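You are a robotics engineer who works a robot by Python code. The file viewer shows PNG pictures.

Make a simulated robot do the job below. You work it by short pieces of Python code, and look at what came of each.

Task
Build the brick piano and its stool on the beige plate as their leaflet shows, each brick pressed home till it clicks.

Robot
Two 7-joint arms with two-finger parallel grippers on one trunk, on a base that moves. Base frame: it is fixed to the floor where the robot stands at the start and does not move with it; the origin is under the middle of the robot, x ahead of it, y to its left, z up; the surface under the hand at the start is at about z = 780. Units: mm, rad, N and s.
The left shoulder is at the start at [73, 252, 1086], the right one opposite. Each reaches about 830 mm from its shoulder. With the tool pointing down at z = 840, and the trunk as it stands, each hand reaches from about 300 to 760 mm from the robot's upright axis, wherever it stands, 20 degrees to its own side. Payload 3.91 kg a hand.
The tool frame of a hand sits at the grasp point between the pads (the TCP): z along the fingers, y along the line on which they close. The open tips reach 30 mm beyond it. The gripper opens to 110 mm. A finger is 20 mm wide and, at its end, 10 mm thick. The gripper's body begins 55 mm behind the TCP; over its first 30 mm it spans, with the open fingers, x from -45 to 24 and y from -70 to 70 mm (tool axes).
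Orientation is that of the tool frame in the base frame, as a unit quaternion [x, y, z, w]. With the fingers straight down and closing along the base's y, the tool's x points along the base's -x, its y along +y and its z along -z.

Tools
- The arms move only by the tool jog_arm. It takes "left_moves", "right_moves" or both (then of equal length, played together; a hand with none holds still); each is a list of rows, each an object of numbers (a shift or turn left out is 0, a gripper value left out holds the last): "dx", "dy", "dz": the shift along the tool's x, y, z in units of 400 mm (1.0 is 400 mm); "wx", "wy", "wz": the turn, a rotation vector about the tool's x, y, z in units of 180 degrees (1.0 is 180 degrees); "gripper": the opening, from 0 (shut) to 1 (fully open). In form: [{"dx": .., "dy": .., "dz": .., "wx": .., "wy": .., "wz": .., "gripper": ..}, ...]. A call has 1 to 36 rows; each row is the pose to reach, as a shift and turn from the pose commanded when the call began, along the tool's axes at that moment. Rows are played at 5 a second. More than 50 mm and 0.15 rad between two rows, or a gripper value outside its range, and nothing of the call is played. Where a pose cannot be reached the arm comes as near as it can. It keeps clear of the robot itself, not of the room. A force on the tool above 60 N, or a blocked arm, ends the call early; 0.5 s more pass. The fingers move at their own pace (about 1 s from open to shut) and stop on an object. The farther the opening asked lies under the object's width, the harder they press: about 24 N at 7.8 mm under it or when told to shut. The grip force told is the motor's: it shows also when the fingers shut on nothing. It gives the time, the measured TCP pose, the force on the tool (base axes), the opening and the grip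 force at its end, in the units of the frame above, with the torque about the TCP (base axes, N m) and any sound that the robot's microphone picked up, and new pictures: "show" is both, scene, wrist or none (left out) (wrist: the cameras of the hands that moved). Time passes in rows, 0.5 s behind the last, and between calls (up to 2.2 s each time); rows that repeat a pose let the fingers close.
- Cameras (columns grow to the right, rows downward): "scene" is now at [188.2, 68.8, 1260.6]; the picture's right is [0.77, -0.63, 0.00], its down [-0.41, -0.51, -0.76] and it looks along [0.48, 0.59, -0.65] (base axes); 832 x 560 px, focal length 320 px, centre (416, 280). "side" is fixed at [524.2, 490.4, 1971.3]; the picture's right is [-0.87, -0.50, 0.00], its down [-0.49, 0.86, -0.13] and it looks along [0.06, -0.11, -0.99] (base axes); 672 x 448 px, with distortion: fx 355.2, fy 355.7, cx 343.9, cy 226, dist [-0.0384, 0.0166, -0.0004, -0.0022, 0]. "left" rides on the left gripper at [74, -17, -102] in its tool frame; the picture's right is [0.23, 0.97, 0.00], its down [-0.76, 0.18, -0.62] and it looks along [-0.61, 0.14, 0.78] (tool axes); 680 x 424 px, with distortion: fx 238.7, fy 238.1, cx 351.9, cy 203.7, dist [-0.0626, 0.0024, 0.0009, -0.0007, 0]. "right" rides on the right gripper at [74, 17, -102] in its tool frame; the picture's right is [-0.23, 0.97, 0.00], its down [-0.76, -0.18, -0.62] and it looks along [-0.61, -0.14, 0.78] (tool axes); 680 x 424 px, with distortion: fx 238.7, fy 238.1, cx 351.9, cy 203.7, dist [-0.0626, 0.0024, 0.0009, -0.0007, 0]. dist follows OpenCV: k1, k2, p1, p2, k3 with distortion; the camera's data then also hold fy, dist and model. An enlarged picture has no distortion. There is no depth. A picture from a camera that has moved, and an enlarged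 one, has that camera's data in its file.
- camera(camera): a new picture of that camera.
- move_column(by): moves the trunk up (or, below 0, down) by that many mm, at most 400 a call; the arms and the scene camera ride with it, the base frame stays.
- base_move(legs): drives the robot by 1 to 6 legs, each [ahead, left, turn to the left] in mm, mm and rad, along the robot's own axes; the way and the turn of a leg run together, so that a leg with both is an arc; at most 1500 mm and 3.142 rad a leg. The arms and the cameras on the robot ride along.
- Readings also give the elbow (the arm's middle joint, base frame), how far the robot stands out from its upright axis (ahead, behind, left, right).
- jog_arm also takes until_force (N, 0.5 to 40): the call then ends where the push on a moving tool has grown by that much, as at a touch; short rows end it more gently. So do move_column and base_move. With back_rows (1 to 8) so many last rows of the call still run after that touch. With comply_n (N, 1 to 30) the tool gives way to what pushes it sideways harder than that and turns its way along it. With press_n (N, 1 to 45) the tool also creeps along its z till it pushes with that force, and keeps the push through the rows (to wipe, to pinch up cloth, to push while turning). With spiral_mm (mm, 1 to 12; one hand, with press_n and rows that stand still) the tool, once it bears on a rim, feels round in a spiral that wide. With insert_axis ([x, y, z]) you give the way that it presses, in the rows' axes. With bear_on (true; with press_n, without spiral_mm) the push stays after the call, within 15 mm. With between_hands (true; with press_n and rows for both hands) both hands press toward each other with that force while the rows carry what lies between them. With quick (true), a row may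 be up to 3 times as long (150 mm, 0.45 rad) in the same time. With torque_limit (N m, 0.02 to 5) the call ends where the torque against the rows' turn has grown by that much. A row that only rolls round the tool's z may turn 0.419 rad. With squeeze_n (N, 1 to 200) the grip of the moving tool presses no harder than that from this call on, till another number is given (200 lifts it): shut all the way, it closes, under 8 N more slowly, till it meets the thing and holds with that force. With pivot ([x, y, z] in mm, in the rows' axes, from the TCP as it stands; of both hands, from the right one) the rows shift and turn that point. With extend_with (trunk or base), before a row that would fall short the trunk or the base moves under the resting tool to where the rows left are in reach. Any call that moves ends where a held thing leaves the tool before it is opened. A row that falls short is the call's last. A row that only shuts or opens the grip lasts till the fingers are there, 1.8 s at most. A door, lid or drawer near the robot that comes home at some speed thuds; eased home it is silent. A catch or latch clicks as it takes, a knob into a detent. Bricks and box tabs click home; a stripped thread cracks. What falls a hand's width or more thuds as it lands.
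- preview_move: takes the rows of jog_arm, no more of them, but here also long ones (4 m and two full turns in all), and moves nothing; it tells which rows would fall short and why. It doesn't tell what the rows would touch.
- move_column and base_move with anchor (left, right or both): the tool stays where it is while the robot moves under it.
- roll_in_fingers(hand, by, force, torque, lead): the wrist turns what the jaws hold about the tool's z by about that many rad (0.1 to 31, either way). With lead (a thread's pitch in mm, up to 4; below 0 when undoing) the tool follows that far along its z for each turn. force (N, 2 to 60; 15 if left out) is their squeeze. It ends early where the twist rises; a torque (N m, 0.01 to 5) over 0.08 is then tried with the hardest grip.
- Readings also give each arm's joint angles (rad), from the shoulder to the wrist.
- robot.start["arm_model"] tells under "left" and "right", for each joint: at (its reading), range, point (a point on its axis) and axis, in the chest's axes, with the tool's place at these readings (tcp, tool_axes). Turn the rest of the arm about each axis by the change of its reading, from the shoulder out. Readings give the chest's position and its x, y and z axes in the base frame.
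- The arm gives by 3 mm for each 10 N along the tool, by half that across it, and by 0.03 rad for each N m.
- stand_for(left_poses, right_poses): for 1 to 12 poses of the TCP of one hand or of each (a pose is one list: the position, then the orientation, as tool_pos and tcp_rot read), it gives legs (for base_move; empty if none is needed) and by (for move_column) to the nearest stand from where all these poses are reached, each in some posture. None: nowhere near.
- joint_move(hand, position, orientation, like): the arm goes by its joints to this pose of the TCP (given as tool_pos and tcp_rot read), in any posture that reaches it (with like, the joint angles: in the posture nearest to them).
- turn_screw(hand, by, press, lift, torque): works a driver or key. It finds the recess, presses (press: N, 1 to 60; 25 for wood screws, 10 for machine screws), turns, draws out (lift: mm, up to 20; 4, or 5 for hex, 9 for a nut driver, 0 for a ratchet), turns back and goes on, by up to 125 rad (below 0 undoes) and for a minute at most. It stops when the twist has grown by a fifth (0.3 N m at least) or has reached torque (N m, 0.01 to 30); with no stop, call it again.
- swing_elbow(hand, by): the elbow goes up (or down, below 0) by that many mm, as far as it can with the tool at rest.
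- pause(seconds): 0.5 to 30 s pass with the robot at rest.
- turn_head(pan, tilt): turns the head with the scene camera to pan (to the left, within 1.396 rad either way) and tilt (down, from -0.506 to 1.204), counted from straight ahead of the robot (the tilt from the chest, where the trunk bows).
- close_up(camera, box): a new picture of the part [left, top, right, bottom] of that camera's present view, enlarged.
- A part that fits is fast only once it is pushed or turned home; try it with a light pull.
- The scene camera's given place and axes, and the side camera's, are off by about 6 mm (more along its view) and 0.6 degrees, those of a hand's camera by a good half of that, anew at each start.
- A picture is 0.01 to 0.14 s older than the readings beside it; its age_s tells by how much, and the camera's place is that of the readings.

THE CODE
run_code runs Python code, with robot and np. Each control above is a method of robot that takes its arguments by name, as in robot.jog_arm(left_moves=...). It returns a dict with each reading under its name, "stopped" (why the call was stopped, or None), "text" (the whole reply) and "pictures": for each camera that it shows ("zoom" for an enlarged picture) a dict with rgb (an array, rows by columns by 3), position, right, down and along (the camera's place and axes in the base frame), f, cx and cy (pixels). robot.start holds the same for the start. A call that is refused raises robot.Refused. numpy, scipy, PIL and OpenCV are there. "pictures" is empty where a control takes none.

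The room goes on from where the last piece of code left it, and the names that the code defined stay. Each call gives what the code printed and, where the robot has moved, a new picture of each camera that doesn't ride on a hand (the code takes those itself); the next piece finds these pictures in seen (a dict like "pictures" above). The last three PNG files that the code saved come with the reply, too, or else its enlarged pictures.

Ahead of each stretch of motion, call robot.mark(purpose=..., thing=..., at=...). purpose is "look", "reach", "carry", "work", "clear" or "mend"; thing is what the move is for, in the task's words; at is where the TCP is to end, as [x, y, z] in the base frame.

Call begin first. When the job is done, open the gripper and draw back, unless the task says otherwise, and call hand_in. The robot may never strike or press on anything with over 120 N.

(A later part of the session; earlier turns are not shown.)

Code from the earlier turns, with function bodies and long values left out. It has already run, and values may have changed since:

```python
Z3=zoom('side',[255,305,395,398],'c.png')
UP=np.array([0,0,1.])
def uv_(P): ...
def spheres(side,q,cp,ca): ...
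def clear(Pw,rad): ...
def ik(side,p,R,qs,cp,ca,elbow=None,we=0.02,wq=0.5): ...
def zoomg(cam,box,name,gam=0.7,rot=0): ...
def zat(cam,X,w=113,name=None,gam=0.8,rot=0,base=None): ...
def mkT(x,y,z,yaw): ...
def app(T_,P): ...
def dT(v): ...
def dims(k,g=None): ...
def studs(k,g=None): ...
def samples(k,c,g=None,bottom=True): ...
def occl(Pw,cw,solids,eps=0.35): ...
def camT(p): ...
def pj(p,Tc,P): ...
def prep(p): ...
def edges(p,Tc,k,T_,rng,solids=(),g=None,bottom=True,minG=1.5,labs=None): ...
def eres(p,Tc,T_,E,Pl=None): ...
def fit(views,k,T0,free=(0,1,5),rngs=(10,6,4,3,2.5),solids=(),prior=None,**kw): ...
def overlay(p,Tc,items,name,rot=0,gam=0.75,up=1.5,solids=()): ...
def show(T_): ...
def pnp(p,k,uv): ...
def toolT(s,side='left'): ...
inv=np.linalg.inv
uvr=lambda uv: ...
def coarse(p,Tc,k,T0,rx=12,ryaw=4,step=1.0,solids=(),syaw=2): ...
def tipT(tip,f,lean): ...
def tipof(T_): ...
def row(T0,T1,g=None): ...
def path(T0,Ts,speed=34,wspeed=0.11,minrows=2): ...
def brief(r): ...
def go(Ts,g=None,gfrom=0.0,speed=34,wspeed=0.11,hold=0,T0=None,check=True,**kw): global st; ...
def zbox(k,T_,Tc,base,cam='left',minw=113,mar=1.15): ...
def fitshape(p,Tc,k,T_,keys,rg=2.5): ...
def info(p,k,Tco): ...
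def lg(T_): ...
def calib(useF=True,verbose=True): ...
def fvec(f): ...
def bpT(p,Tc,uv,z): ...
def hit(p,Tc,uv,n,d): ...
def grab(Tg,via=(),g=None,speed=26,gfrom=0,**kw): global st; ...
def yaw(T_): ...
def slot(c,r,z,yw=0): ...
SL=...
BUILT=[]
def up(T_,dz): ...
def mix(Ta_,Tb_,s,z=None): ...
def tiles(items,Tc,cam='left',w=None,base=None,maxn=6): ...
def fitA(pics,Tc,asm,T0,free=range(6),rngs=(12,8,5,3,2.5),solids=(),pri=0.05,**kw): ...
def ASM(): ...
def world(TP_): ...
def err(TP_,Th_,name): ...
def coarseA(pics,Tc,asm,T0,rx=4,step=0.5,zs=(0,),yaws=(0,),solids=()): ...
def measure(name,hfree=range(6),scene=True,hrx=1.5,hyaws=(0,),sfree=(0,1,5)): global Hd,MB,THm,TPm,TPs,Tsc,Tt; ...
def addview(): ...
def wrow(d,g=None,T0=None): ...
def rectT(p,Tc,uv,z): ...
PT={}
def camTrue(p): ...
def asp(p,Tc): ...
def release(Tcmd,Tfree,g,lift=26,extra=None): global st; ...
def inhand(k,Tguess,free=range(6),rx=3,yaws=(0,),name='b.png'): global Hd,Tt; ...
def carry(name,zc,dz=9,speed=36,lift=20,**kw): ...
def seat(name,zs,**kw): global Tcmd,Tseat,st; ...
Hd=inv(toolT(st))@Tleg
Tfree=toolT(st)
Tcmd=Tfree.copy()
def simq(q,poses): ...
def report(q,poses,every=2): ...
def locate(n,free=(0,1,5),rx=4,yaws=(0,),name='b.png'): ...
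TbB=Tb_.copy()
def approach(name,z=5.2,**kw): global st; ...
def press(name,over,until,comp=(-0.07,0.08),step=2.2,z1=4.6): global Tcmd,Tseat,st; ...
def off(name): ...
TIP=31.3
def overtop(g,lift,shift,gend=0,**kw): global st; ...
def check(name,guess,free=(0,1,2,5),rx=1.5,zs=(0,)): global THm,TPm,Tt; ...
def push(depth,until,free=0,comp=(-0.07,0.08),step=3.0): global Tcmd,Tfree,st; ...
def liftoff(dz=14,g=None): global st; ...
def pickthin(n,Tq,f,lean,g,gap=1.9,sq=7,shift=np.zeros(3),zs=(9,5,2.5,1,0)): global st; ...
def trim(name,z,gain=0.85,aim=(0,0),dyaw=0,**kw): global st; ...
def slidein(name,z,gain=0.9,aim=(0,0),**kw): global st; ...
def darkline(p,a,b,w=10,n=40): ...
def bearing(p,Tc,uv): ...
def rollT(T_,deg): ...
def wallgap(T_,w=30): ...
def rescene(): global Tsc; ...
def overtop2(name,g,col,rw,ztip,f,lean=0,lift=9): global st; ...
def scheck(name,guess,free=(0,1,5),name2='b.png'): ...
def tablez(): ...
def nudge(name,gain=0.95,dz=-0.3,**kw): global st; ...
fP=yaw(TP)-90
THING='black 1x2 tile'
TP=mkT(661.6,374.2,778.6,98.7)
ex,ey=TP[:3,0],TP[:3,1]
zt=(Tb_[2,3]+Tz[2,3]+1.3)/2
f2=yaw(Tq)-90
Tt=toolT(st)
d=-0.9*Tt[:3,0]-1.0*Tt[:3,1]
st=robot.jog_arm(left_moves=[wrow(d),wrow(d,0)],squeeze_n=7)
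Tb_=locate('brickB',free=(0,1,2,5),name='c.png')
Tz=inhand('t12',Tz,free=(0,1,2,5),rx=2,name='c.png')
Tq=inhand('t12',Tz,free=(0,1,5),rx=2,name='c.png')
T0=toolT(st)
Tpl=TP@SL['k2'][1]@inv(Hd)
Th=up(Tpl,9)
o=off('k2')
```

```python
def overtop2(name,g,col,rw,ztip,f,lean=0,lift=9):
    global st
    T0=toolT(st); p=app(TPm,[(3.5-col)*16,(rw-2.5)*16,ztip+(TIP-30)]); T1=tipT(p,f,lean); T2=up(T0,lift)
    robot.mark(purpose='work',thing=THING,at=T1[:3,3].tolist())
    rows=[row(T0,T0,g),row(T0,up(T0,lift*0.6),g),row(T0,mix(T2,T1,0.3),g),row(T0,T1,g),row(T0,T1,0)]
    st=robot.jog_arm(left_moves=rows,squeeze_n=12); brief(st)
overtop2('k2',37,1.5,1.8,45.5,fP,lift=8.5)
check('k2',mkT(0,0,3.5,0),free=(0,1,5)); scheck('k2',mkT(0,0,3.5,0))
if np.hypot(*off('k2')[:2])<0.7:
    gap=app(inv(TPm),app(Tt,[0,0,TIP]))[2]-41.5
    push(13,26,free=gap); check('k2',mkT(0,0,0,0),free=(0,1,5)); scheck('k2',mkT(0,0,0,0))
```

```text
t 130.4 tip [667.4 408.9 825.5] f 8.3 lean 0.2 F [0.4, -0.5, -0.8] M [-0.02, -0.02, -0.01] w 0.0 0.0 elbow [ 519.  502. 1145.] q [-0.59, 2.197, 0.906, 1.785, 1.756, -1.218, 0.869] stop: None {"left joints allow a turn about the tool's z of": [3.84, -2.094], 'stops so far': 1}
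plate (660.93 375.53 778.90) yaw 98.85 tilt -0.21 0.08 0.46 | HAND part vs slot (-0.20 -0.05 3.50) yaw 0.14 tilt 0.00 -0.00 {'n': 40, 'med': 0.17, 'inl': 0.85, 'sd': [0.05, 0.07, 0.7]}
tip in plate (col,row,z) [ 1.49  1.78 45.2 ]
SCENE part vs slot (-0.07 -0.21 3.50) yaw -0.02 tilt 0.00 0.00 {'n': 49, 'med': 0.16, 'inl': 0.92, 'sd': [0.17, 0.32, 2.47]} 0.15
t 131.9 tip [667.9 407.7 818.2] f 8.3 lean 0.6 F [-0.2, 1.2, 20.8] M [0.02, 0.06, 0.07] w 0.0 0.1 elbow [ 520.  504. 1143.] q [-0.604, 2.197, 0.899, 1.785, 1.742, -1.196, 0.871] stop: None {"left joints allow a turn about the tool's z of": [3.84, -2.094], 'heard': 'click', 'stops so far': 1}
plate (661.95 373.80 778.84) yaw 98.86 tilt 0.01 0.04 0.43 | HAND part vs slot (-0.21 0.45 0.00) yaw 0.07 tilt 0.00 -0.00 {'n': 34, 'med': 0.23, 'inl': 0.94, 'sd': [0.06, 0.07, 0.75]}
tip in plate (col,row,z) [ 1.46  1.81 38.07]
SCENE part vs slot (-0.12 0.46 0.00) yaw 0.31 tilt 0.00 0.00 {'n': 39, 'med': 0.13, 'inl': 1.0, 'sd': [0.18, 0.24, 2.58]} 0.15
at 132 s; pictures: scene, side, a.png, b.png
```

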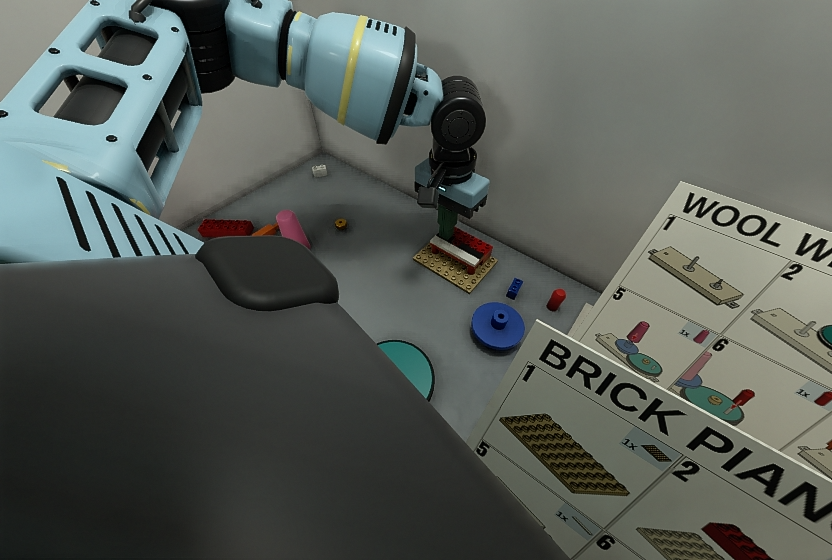

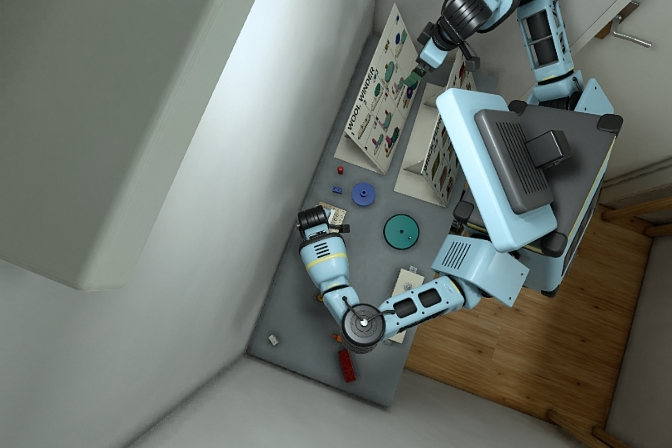

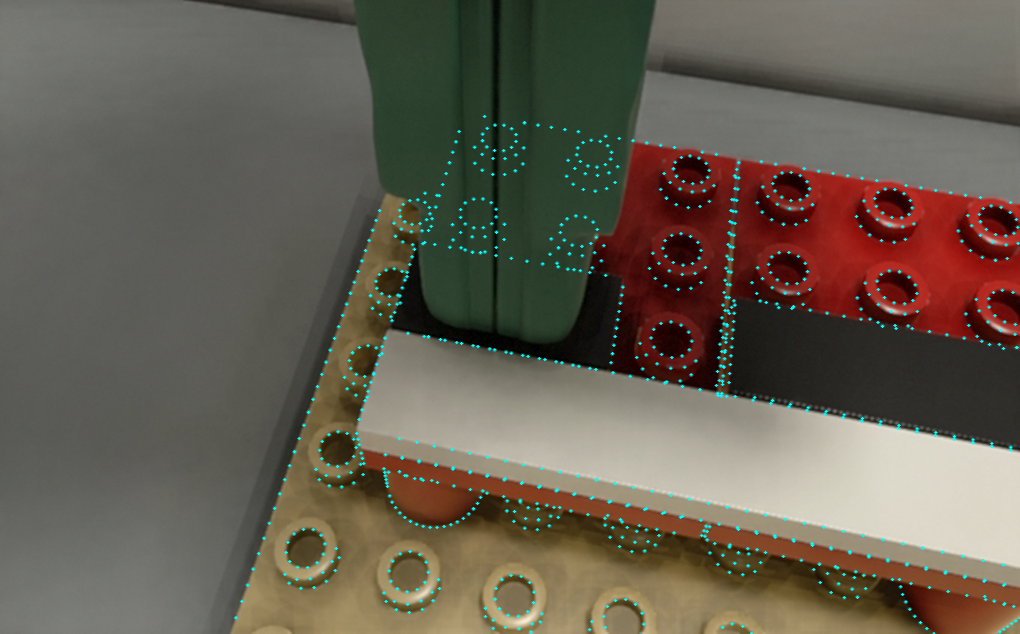

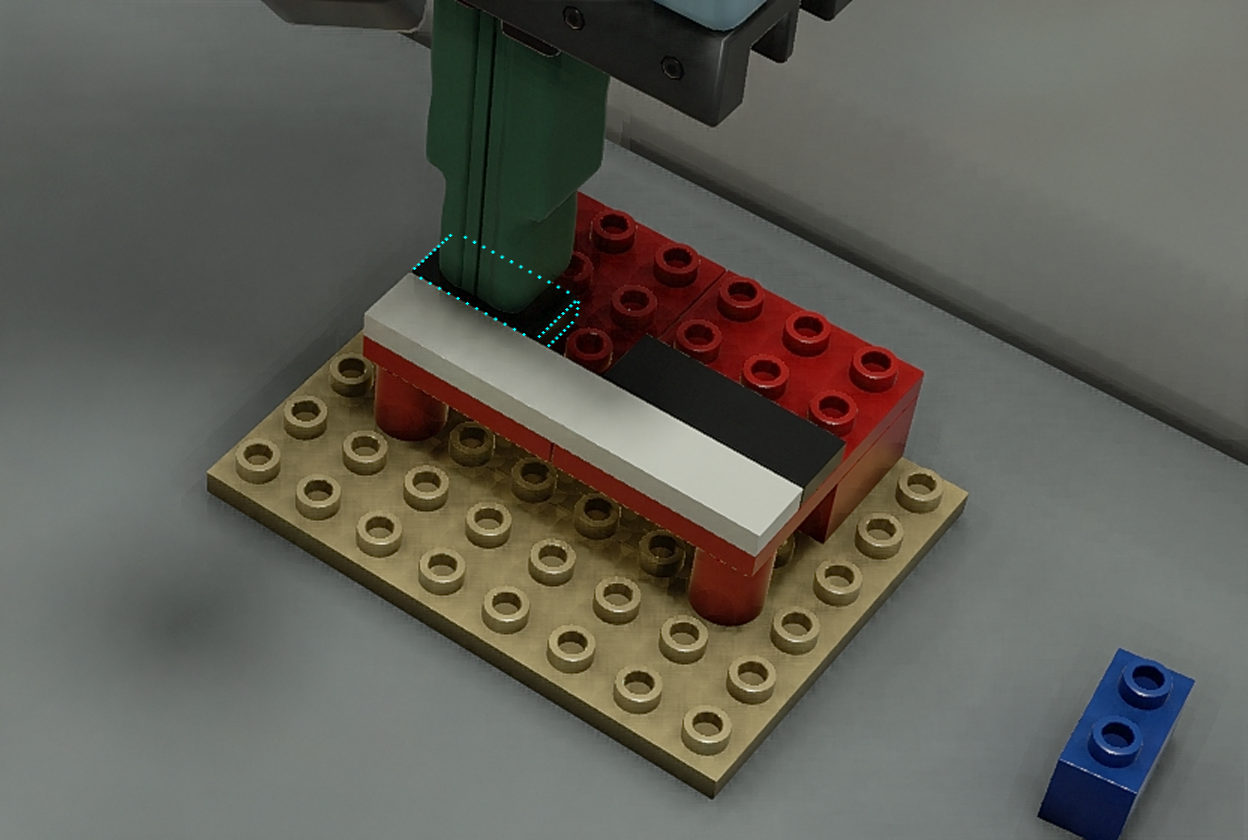

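```python
BUILT.append('k2'); THING='second red 2x6 brick'
T_=mkT(374.3,741.5,778.6,135.1); PT['brickB']=('b26',T_,Z3)
for l in (0,4,8): print(l,wallgap(tipT(T_[:3,3]+UP*10,135.1,l),48))
Tg=tipT(T_[:3,3]+UP*10.3,135.1,3); T0=up(Tfree,12); Th=up(Tg,20)
via=[up(Tfree,-2),T0,tipT([630,470,865],30,0),tipT([500,630,892],85,2),tipT([395,725,850],130,3),Th]
poses=path(Tcmd,via,40,.12)[0]; report(st['left_joint angles'],poses,3); print(len(poses),min(wallgap(p,48)[1] for p in poses))
print(robot.preview_move(left_moves=[row(Tcmd,p) for p in poses])['text'])
qB=simq(st['left_joint angles'],poses)[-1][0]
Tpl=tipT(app(TP,[0,-32,32+10.3]),yaw(TP),3); print(wallgap(Tpl,45))
poses2=path(Tg,[up(Tg,25),tipT([400,720,870],130,3),tipT([500,620,902],120,3),tipT([665,410,860],102,3),up(Tpl,9)],40,.12)[0]; report(qB,poses2,3)
```

```text
0 (np.float64(236.7), np.float64(28.8))
4 (np.float64(230.6), np.float64(39.1))
8 (np.float64(224.8), np.float64(44.0))
0 [-0.6   2.2   0.9   1.78  1.76 -1.21  0.86] 0.0 elbow [ 517.  501. 1144.] wrist [ 724.  296. 1042.] arm-table 195
3 [-0.47  2.07  0.88  1.84  1.77 -1.32  1.06] 0.0 elbow [ 480.  534. 1149.] wrist [ 708.  338. 1080.] arm-table 233
6 [-0.35  1.86  0.85  1.9   1.71 -1.45  1.27] 0.0 elbow [ 426.  574. 1128.] wrist [ 678.  399. 1094.] arm-table 239
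9 [-0.25  1.63  0.88  1.95  1.61 -1.62  1.46] 0.0 elbow [ 371.  601. 1088.] wrist [ 643.  458. 1105.] arm-table 231
12 [-0.21  1.42  0.97  1.96  1.51 -1.8   1.62] 0.0 elbow [ 322.  611. 1042.] wrist [ 607.  514. 1111.] arm-table 185
15 [-0.21  1.27  1.07  1.94  1.42 -1.93  1.76] 0.0 elbow [ 286.  609. 1008.] wrist [ 574.  561. 1109.] arm-table 152
18 [-0.22  1.14  1.14  1.91  1.33 -1.98  1.91] 0.0 elbow [254. 603. 982.] wrist [ 542.  604. 1094.] arm-table 130
21 [-0.25  1.02  1.18  1.85  1.22 -1.97  2.02] 0.0 elbow [223. 592. 959.] wrist [ 509.  647. 1063.] arm-table 118
23 [-0.26  0.96  1.14  1.81  1.17 -1.89  2.01] 0.0 elbow [208. 584. 948.] wrist [ 496.  662. 1029.] arm-table 114
24 36.5
every row is in reach
(np.float64(16.8), np.float64(447.9))
0 [-0.26  0.96  1.13  1.81  1.16 -1.88  2.01] 0.0 elbow [207. 584. 947.] wrist [ 496.  662. 1024.] arm-table 114
3 [-0.29  1.12  1.23  1.89  1.33 -2.    2.1 ] 0.0 elbow [244. 603. 986.] wrist [ 530.  619. 1100.] arm-table 136
6 [-0.28  1.38  1.09  1.97  1.51 -1.89  2.32] 0.0 elbow [ 310.  612. 1037.] wrist [ 594.  526. 1122.] arm-table 180
9 [-0.37  1.69  1.    1.97  1.64 -1.66  2.47] 0.0 elbow [ 387.  595. 1098.] wrist [ 647.  430. 1115.] arm-table 233
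12 [-0.52  2.02  1.02  1.88  1.71 -1.46  2.54] 0.0 elbow [ 474.  542. 1138.] wrist [ 697.  333. 1095.] arm-table 241
15 [-0.68  2.29  1.05  1.7   1.73 -1.33  2.5 ] 0.0 elbow [ 538.  476. 1138.] wrist [ 741.  258. 1057.] arm-table 210
16 [-0.7   2.31  1.05  1.68  1.73 -1.31  2.5 ] 0.0 elbow [ 544.  469. 1135.] wrist [ 745.  251. 1050.] arm-table 203
at 132 s; pictures: scene, side
```

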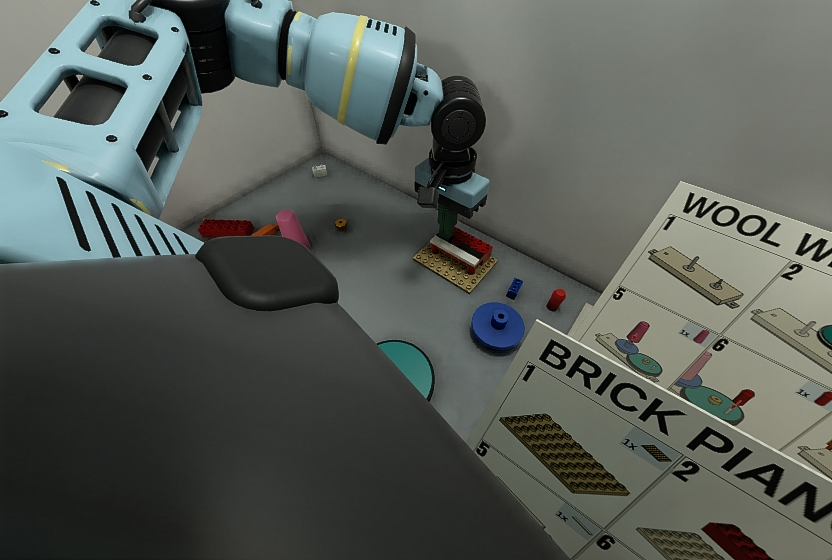

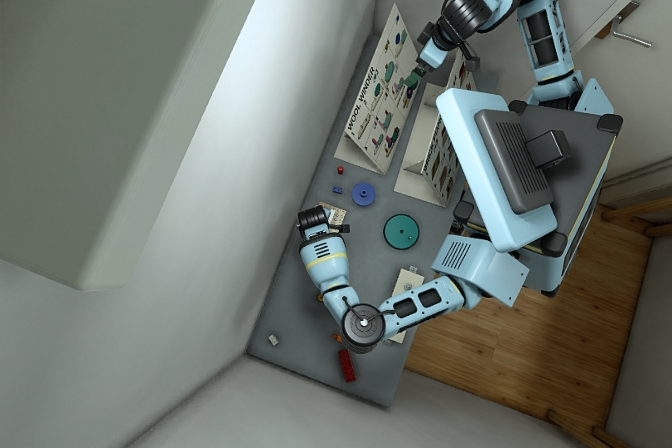

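```python
Tg=tipT(T_[:3,3]+UP*10.3,135.1,0); Th=up(Tg,20)
robot.mark(purpose='reach',thing=THING,at=Tg[:3,3].tolist())
go([up(Tfree,-2),T0,tipT([640,480,845],32,0),tipT([540,665,845],90,0),tipT([420,728,835],128,0),Th],g=46,gfrom=0.1,speed=40,wspeed=.12,T0=Tcmd)
Tq=locate('brickB',free=(0,1,2,5))
```

```text
t 136.9 tip [373.1 741.  807.6] f 135.3 lean 0.4 F [0.8, -0.8, -0.4] M [-0.02, 0.0, 0.01] w 45.7 0.1 elbow [198. 591. 974.] q [-0.44, 0.977, 1.222, 1.81, 1.293, -1.777, 2.032] stop: None {"left joints allow a turn about the tool's z of": [5.061, -1.047], 'stops so far': 1}
brickB was (374.30 741.50 778.60) yaw 135.10 tilt 0.00 0.00 
 now (372.65 740.11 777.13) yaw 135.25 tilt 0.00 0.00 {'n': 410, 'med': 0.26, 'inl': 0.93, 'sd': [0.15, 0.07, 0.29, 0.23]}
at 137 s; pictures: scene, side, a.png, b.png
```

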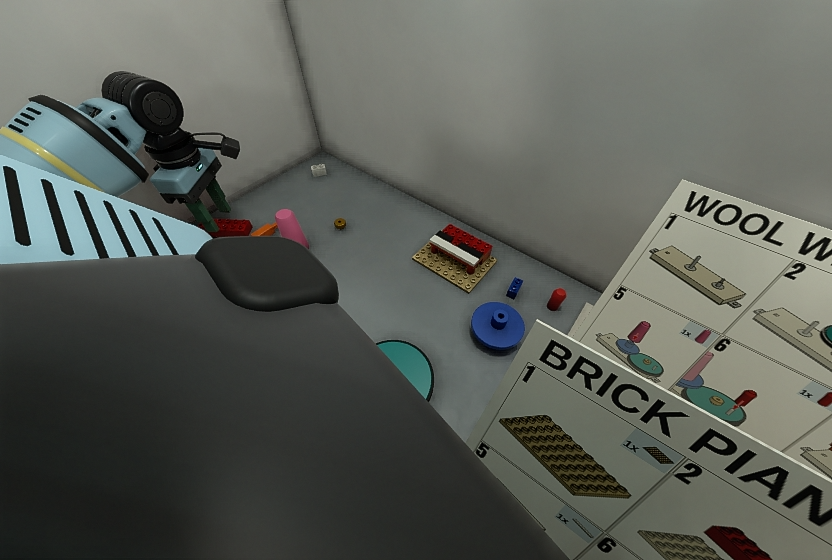

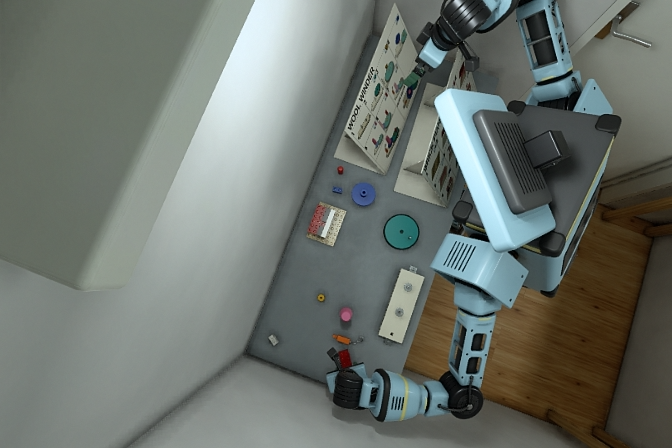

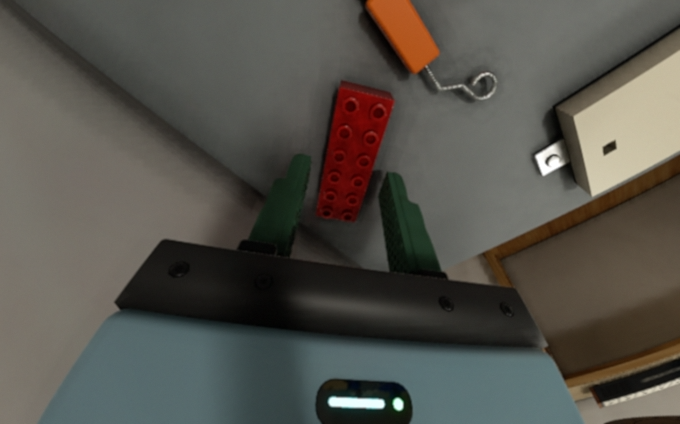

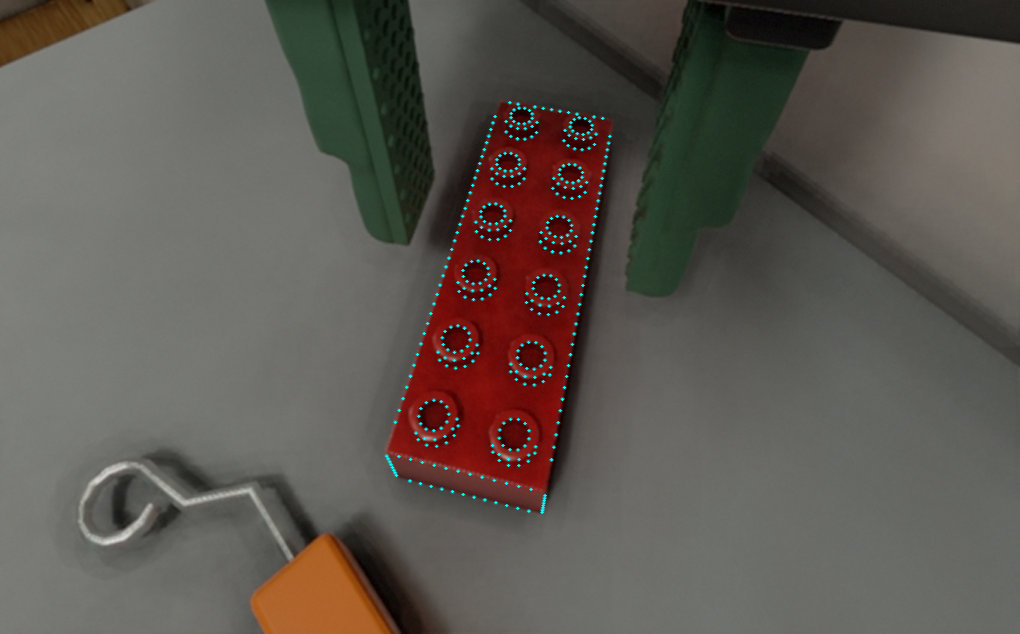

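```python
Tg=tipT(Tq[:3,3]+UP*9.7,yaw(Tq),0)
robot.mark(purpose='reach',thing=THING,at=Tg[:3,3].tolist())
grab(Tg,speed=20,squeeze_n=12)
Tq=inhand('b26',Tq,rx=2.5,name='c.png')
assert 29.5<st['left_width']<33 and Hd[2,3]>38.5
T0=toolT(st); Tpl=TP@SL['brickB'][1]@inv(Hd); Th=up(Tpl,9.5); Th[:3,3]+=-1.0*ey; print(show(Tpl),wallgap(Tpl,42))
robot.mark(purpose='carry',thing=THING,at=Tpl[:3,3].tolist())
go([up(T0,25),tipT([420,728,842],130,0),tipT([540,665,848],115,0),tipT([650,480,850],103,0),up(Th,14),Th],speed=38,wspeed=.12)
measure('brickB')
```

```text
t 138.8 tip [372.5 741.1 786.8] f 135.3 lean 0.5 F [-0.3, -0.6, -0.4] M [-0.02, -0.01, -0.03] w 30.9 11.2 elbow [192. 589. 968.] q [-0.429, 0.965, 1.162, 1.791, 1.283, -1.728, 2.019] stop: None {"left joints allow a turn about the tool's z of": [5.061, -1.047], 'stops so far': 1}
part (372.98 740.78 778.38) yaw 135.18 tilt 0.07 -0.07 {'n': 376, 'med': 0.52, 'inl': 0.79, 'sd': [0.09, 0.1, 0.11, 0.46, 0.19, 0.1]} 
 in tool (0.47 -0.16 38.42) yaw -179.85 tilt 0.38 -0.25
Traceback (most recent call last):
  File "code89", line 6, in <module>
    assert 29.5<st['left_width']<33 and Hd[2,3]>38.5
           ^^^^^^^^^^^^^^^^^^^^^^^^^^^^^^^^^^^^^^^^^
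AssertionError
at 139 s; pictures: scene, side, c.png
```

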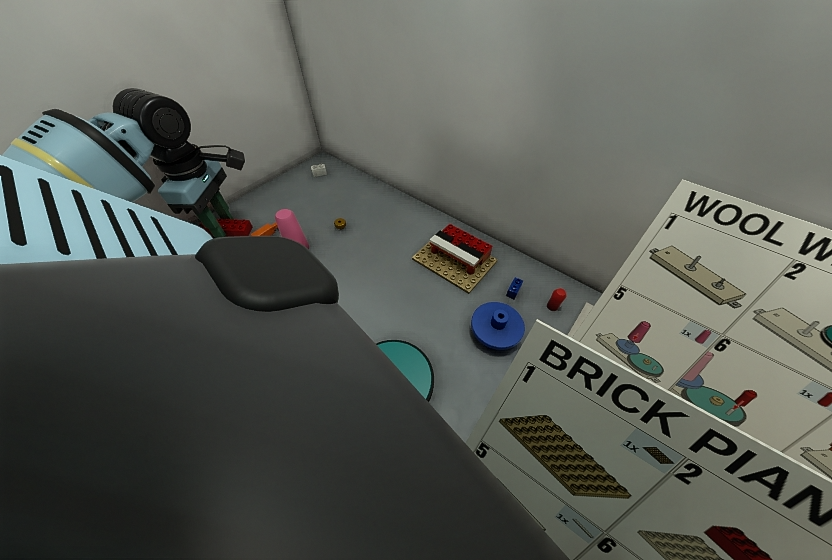

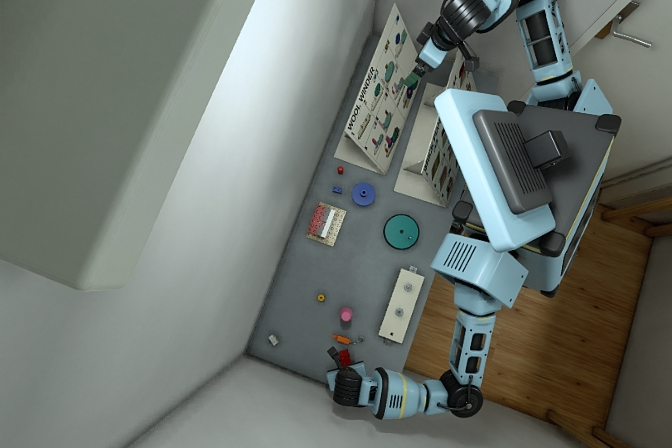

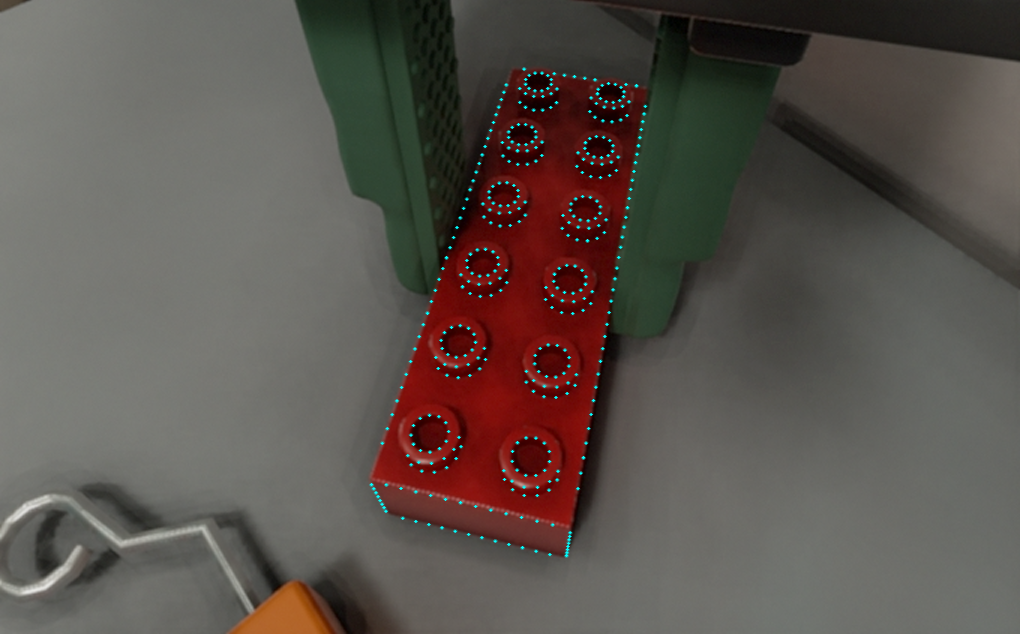

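```python
T0=toolT(st); Tpl=TP@SL['brickB'][1]@inv(Hd); Th=up(Tpl,10); Th[:3,3]+=-0.5*ey; print(show(Tpl),wallgap(Tpl,42))
robot.mark(purpose='carry',thing=THING,at=Tpl[:3,3].tolist())
go([up(T0,25),tipT([420,728,842],130,0),tipT([540,665,848],115,0),tipT([650,480,850],103,0),up(Th,14),Th],speed=38,wspeed=.12)
measure('brickB')
```

```text
(693.13 379.76 849.02) yaw -81.15 tilt -0.37 179.75 (np.float64(15.7), np.float64(436.2))
t 142.9 tip [692.8 376.  826.9] f 98.8 lean 0.4 F [0.8, 0.0, -0.7] M [0.0, -0.01, -0.03] w 30.7 11.1 elbow [ 544.  477. 1129.] q [-0.668, 2.283, 1.038, 1.7, 1.77, -1.279, 2.477] stop: None {"left joints allow a turn about the tool's z of": [5.411, -0.524], 'stops so far': 1}
held in tool (0.46 -0.11 38.42) yaw -179.80 tilt 0.24 -0.22 {'n': 377, 'med': 0.48, 'inl': 0.73, 'sd': [0.09, 0.1, 0.12, 0.45, 0.18, 0.1]}
plate (660.84 375.56 779.46) yaw 98.70 tilt 0.28 -0.21 {'n': 664, 'med': 0.31, 'inl': 0.84, 'sd': [0.05, 0.05, 0.11, 0.15, 0.13, 0.07]}
HAND: held vs slot (-5.11 0.13 6.88) yaw -0.13 tilt -0.12 0.10
SCENE: held vs slot (-4.92 0.23 6.88) yaw 0.28 tilt -0.12 0.10 {'n': 218, 'med': 0.63, 'inl': 0.67, 'sd': [0.17, 0.21, 0.57]} plate moved (2.05 1.39 2.98) yaw -0.09 tilt 0.06 -0.23 0.61
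at 143 s; pictures: scene, side, a.png, b.png
```

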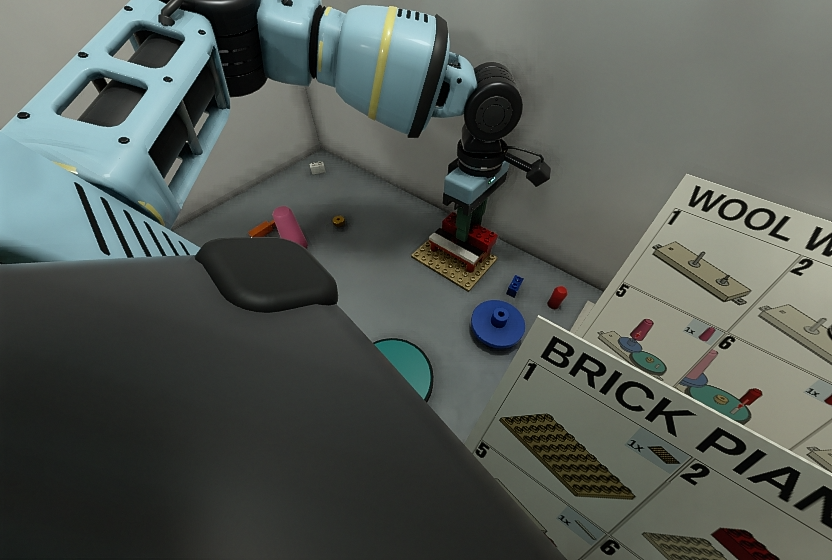

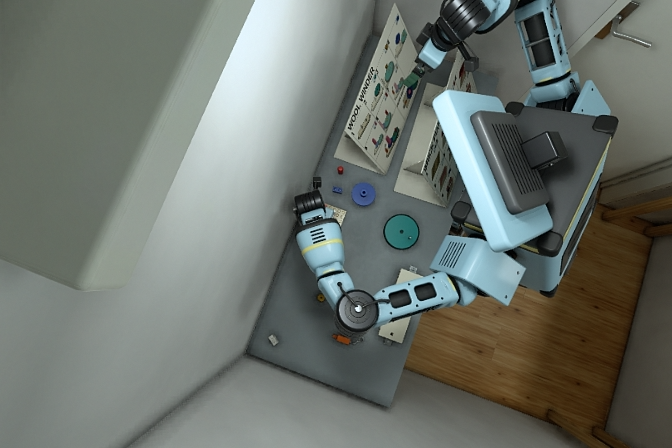

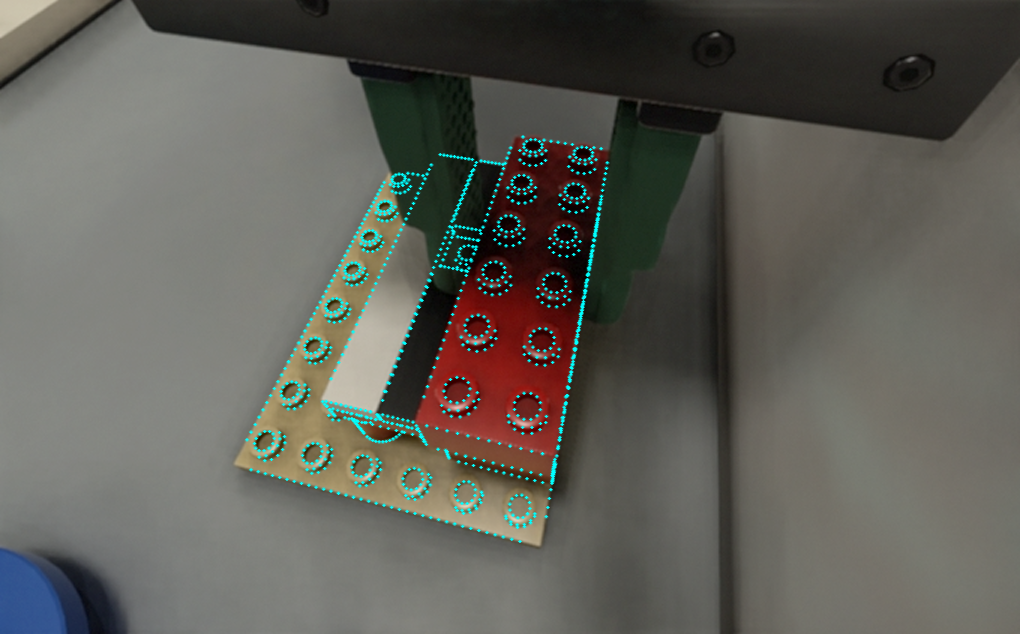

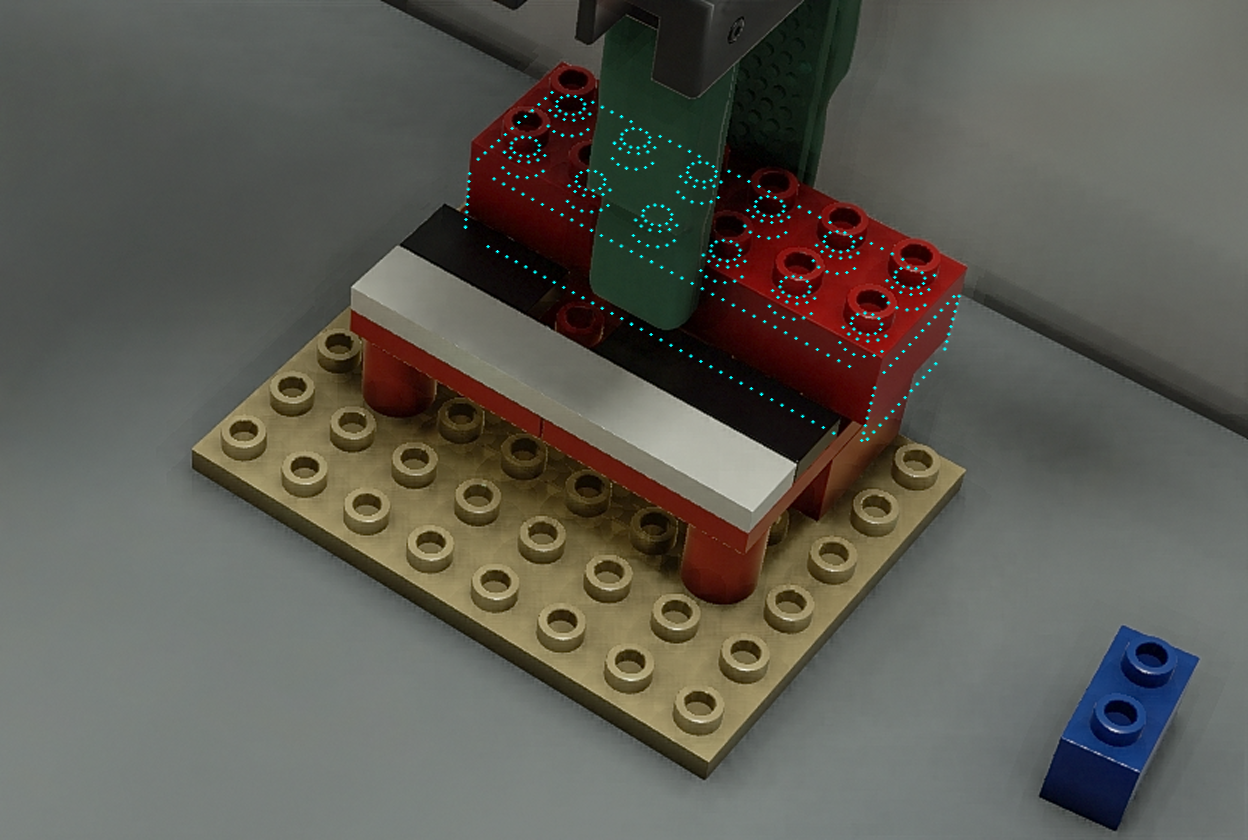

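```python
print(st['chest position'],st['trunk travel left (down, up)'],st['right_tool_pos'],st['right_elbow'],st['right_contact_force'])
rescene(); measure('brickB')
trim('brickB',5.0,gain=0.95,aim=(0,-0.9))
```

```text
[213.1, 70.4, 1074.9] [-334.0, 181.0] [613.5, -52.4, 1176.8] [484.8, -321.7, 1225.9] [-0.5, -0.2, -0.8]
scene {'n': 1478, 'med': 0.17, 'inl': 0.92, 'sd': [0.15, 0.24, 0.3, 0.23, 0.17, 0.13]}
held in tool (0.46 -0.12 38.42) yaw -179.80 tilt 0.24 -0.23 {'n': 374, 'med': 0.47, 'inl': 0.73, 'sd': [0.1, 0.11, 0.12, 0.45, 0.18, 0.1]}
plate (660.84 375.56 779.46) yaw 98.69 tilt 0.28 -0.21 {'n': 664, 'med': 0.32, 'inl': 0.84, 'sd': [0.05, 0.05, 0.11, 0.15, 0.13, 0.07]}
HAND: held vs slot (-5.11 0.12 6.88) yaw -0.13 tilt -0.12 0.09
SCENE: held vs slot (-5.29 0.67 6.88) yaw -0.14 tilt -0.12 0.09 {'n': 323, 'med': 0.22, 'inl': 0.97, 'sd': [0.07, 0.08, 0.25]} plate moved (-0.01 0.01 0.02) yaw 0.00 tilt -0.00 -0.01 0.15
t 143.5 tip [694.1 381.9 825.9] f 98.8 lean 0.4 F [-0.1, 0.6, -0.6] M [-0.01, 0.03, 0.01] w 30.7 11.1 elbow [ 540.  480. 1129.] q [-0.668, 2.274, 1.033, 1.695, 1.77, -1.278, 2.463] stop: None {"left joints allow a turn about the tool's z of": [5.411, -0.524], 'stops so far': 1}
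held in tool (0.55 -0.16 38.32) yaw -179.82 tilt 0.17 -0.27 {'n': 373, 'med': 0.46, 'inl': 0.73, 'sd': [0.08, 0.09, 0.1, 0.4, 0.16, 0.1]}
plate (661.10 376.03 778.48) yaw 98.68 tilt 0.19 -0.09 {'n': 676, 'med': 0.35, 'inl': 0.81, 'sd': [0.05, 0.08, 0.15, 0.16, 0.13, 0.07]}
HAND: held vs slot (0.08 -1.68 7.05) yaw -0.10 tilt 0.04 -0.07
at 144 s; pictures: scene, side, b.png, a.png
```

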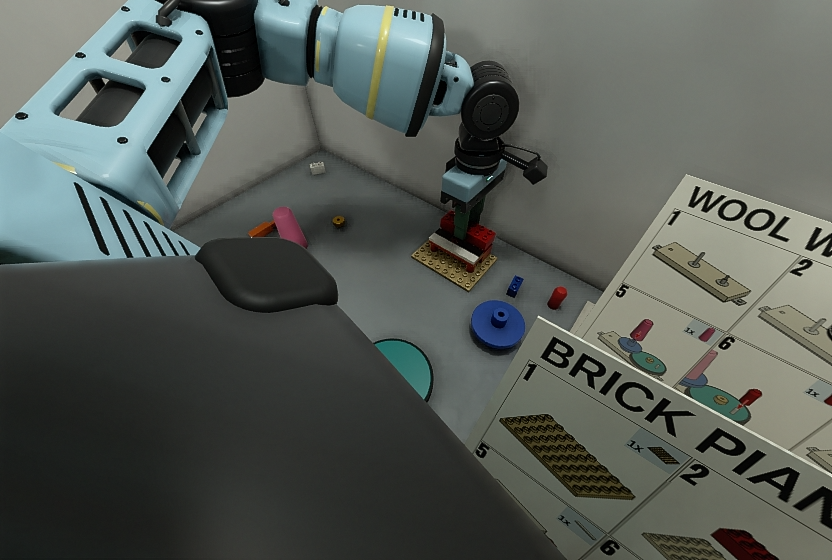

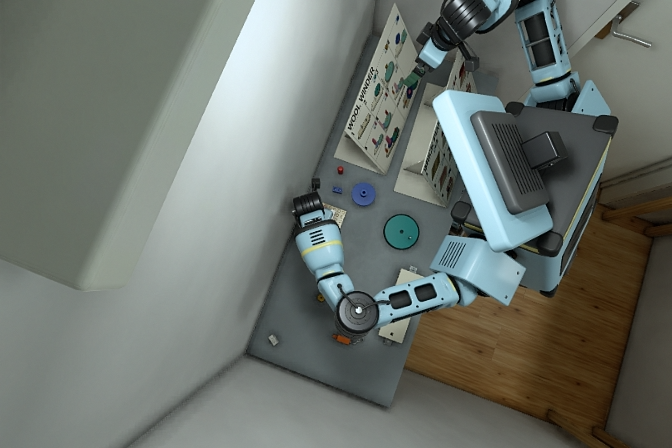

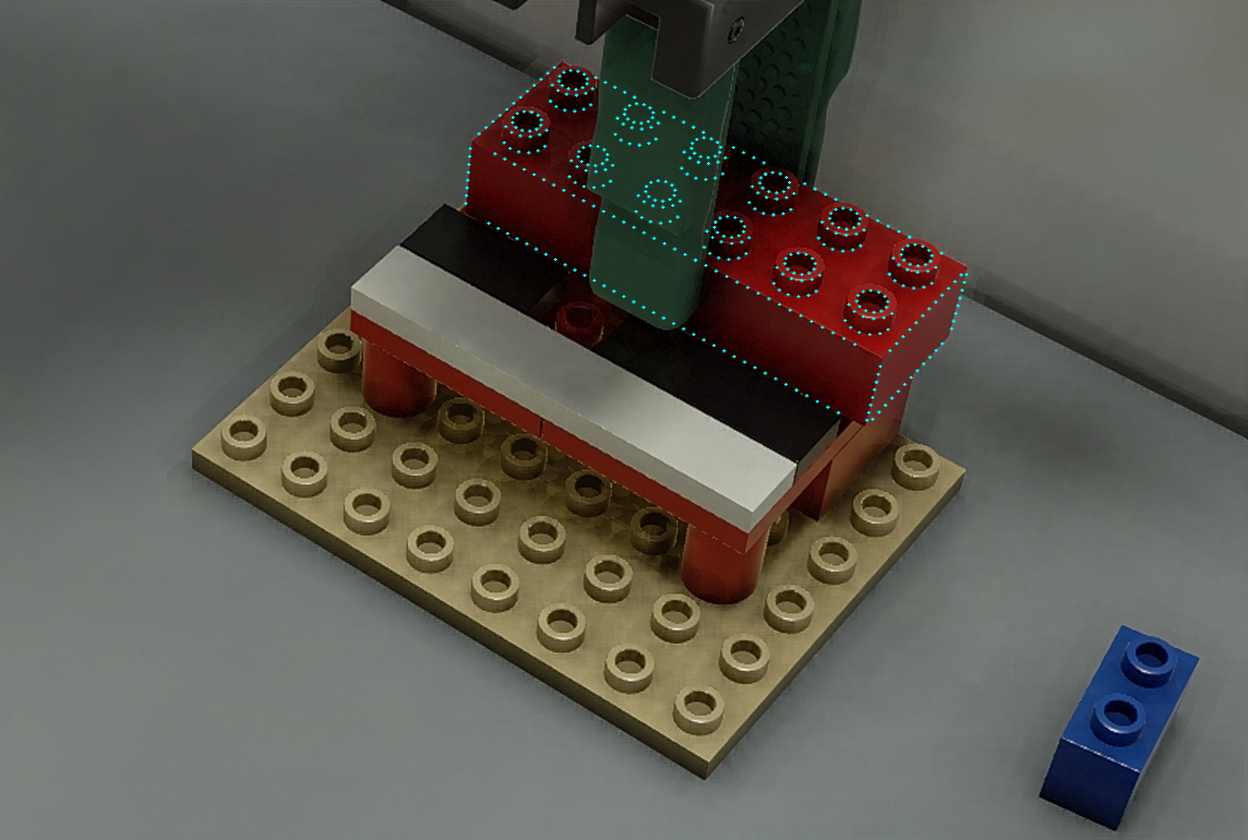

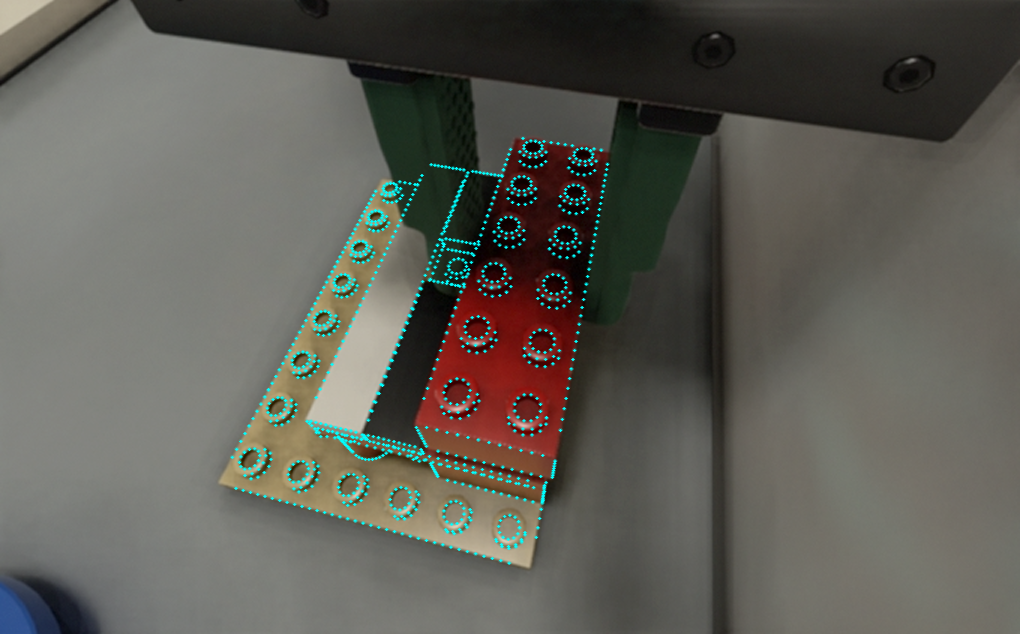

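```python
o=off('brickB'); d=-(TPm[:3,:2]@o[:2])*0.8; d[2]=0
robot.mark(purpose='carry',thing=THING,at=(toolT(st)[:3,3]+d-UP*3.6).tolist())
st=robot.jog_arm(left_moves=[wrow(d*0.2-UP*2.2),wrow(d-UP*2.4),wrow(d-UP*3.7)],squeeze_n=23); brief(st); measure('brickB')
```

```text
t 144.4 tip [691.8 382.1 823.5] f 98.4 lean 0.2 F [1.0, 0.3, 0.3] M [0.03, 0.02, -0.03] w 30.6 23.2 elbow [ 541.  482. 1129.] q [-0.672, 2.274, 1.03, 1.7, 1.763, -1.271, 2.459] stop: None {"left joints allow a turn about the tool's z of": [5.411, -0.524], 'stops so far': 1}
held in tool (0.51 -0.15 38.36) yaw -179.81 tilt 0.20 -0.26 {'n': 377, 'med': 0.48, 'inl': 0.7, 'sd': [0.07, 0.09, 0.1, 0.4, 0.16, 0.1]}
plate (660.21 376.90 778.90) yaw 98.82 tilt 0.00 -0.15 {'n': 736, 'med': 0.32, 'inl': 0.81, 'sd': [0.04, 0.05, 0.11, 0.14, 0.11, 0.06]}
HAND: held vs slot (-0.23 -0.26 4.16) yaw -0.66 tilt -0.04 -0.11
SCENE: held vs slot (-0.17 -0.30 4.16) yaw -0.75 tilt -0.04 -0.11 {'n': 303, 'med': 0.18, 'inl': 0.99, 'sd': [0.07, 0.08, 0.25]} plate moved (-0.06 0.06 -0.67) yaw 0.02 tilt -0.01 0.00 0.16
at 144 s; pictures: scene, side, a.png, b.png
```

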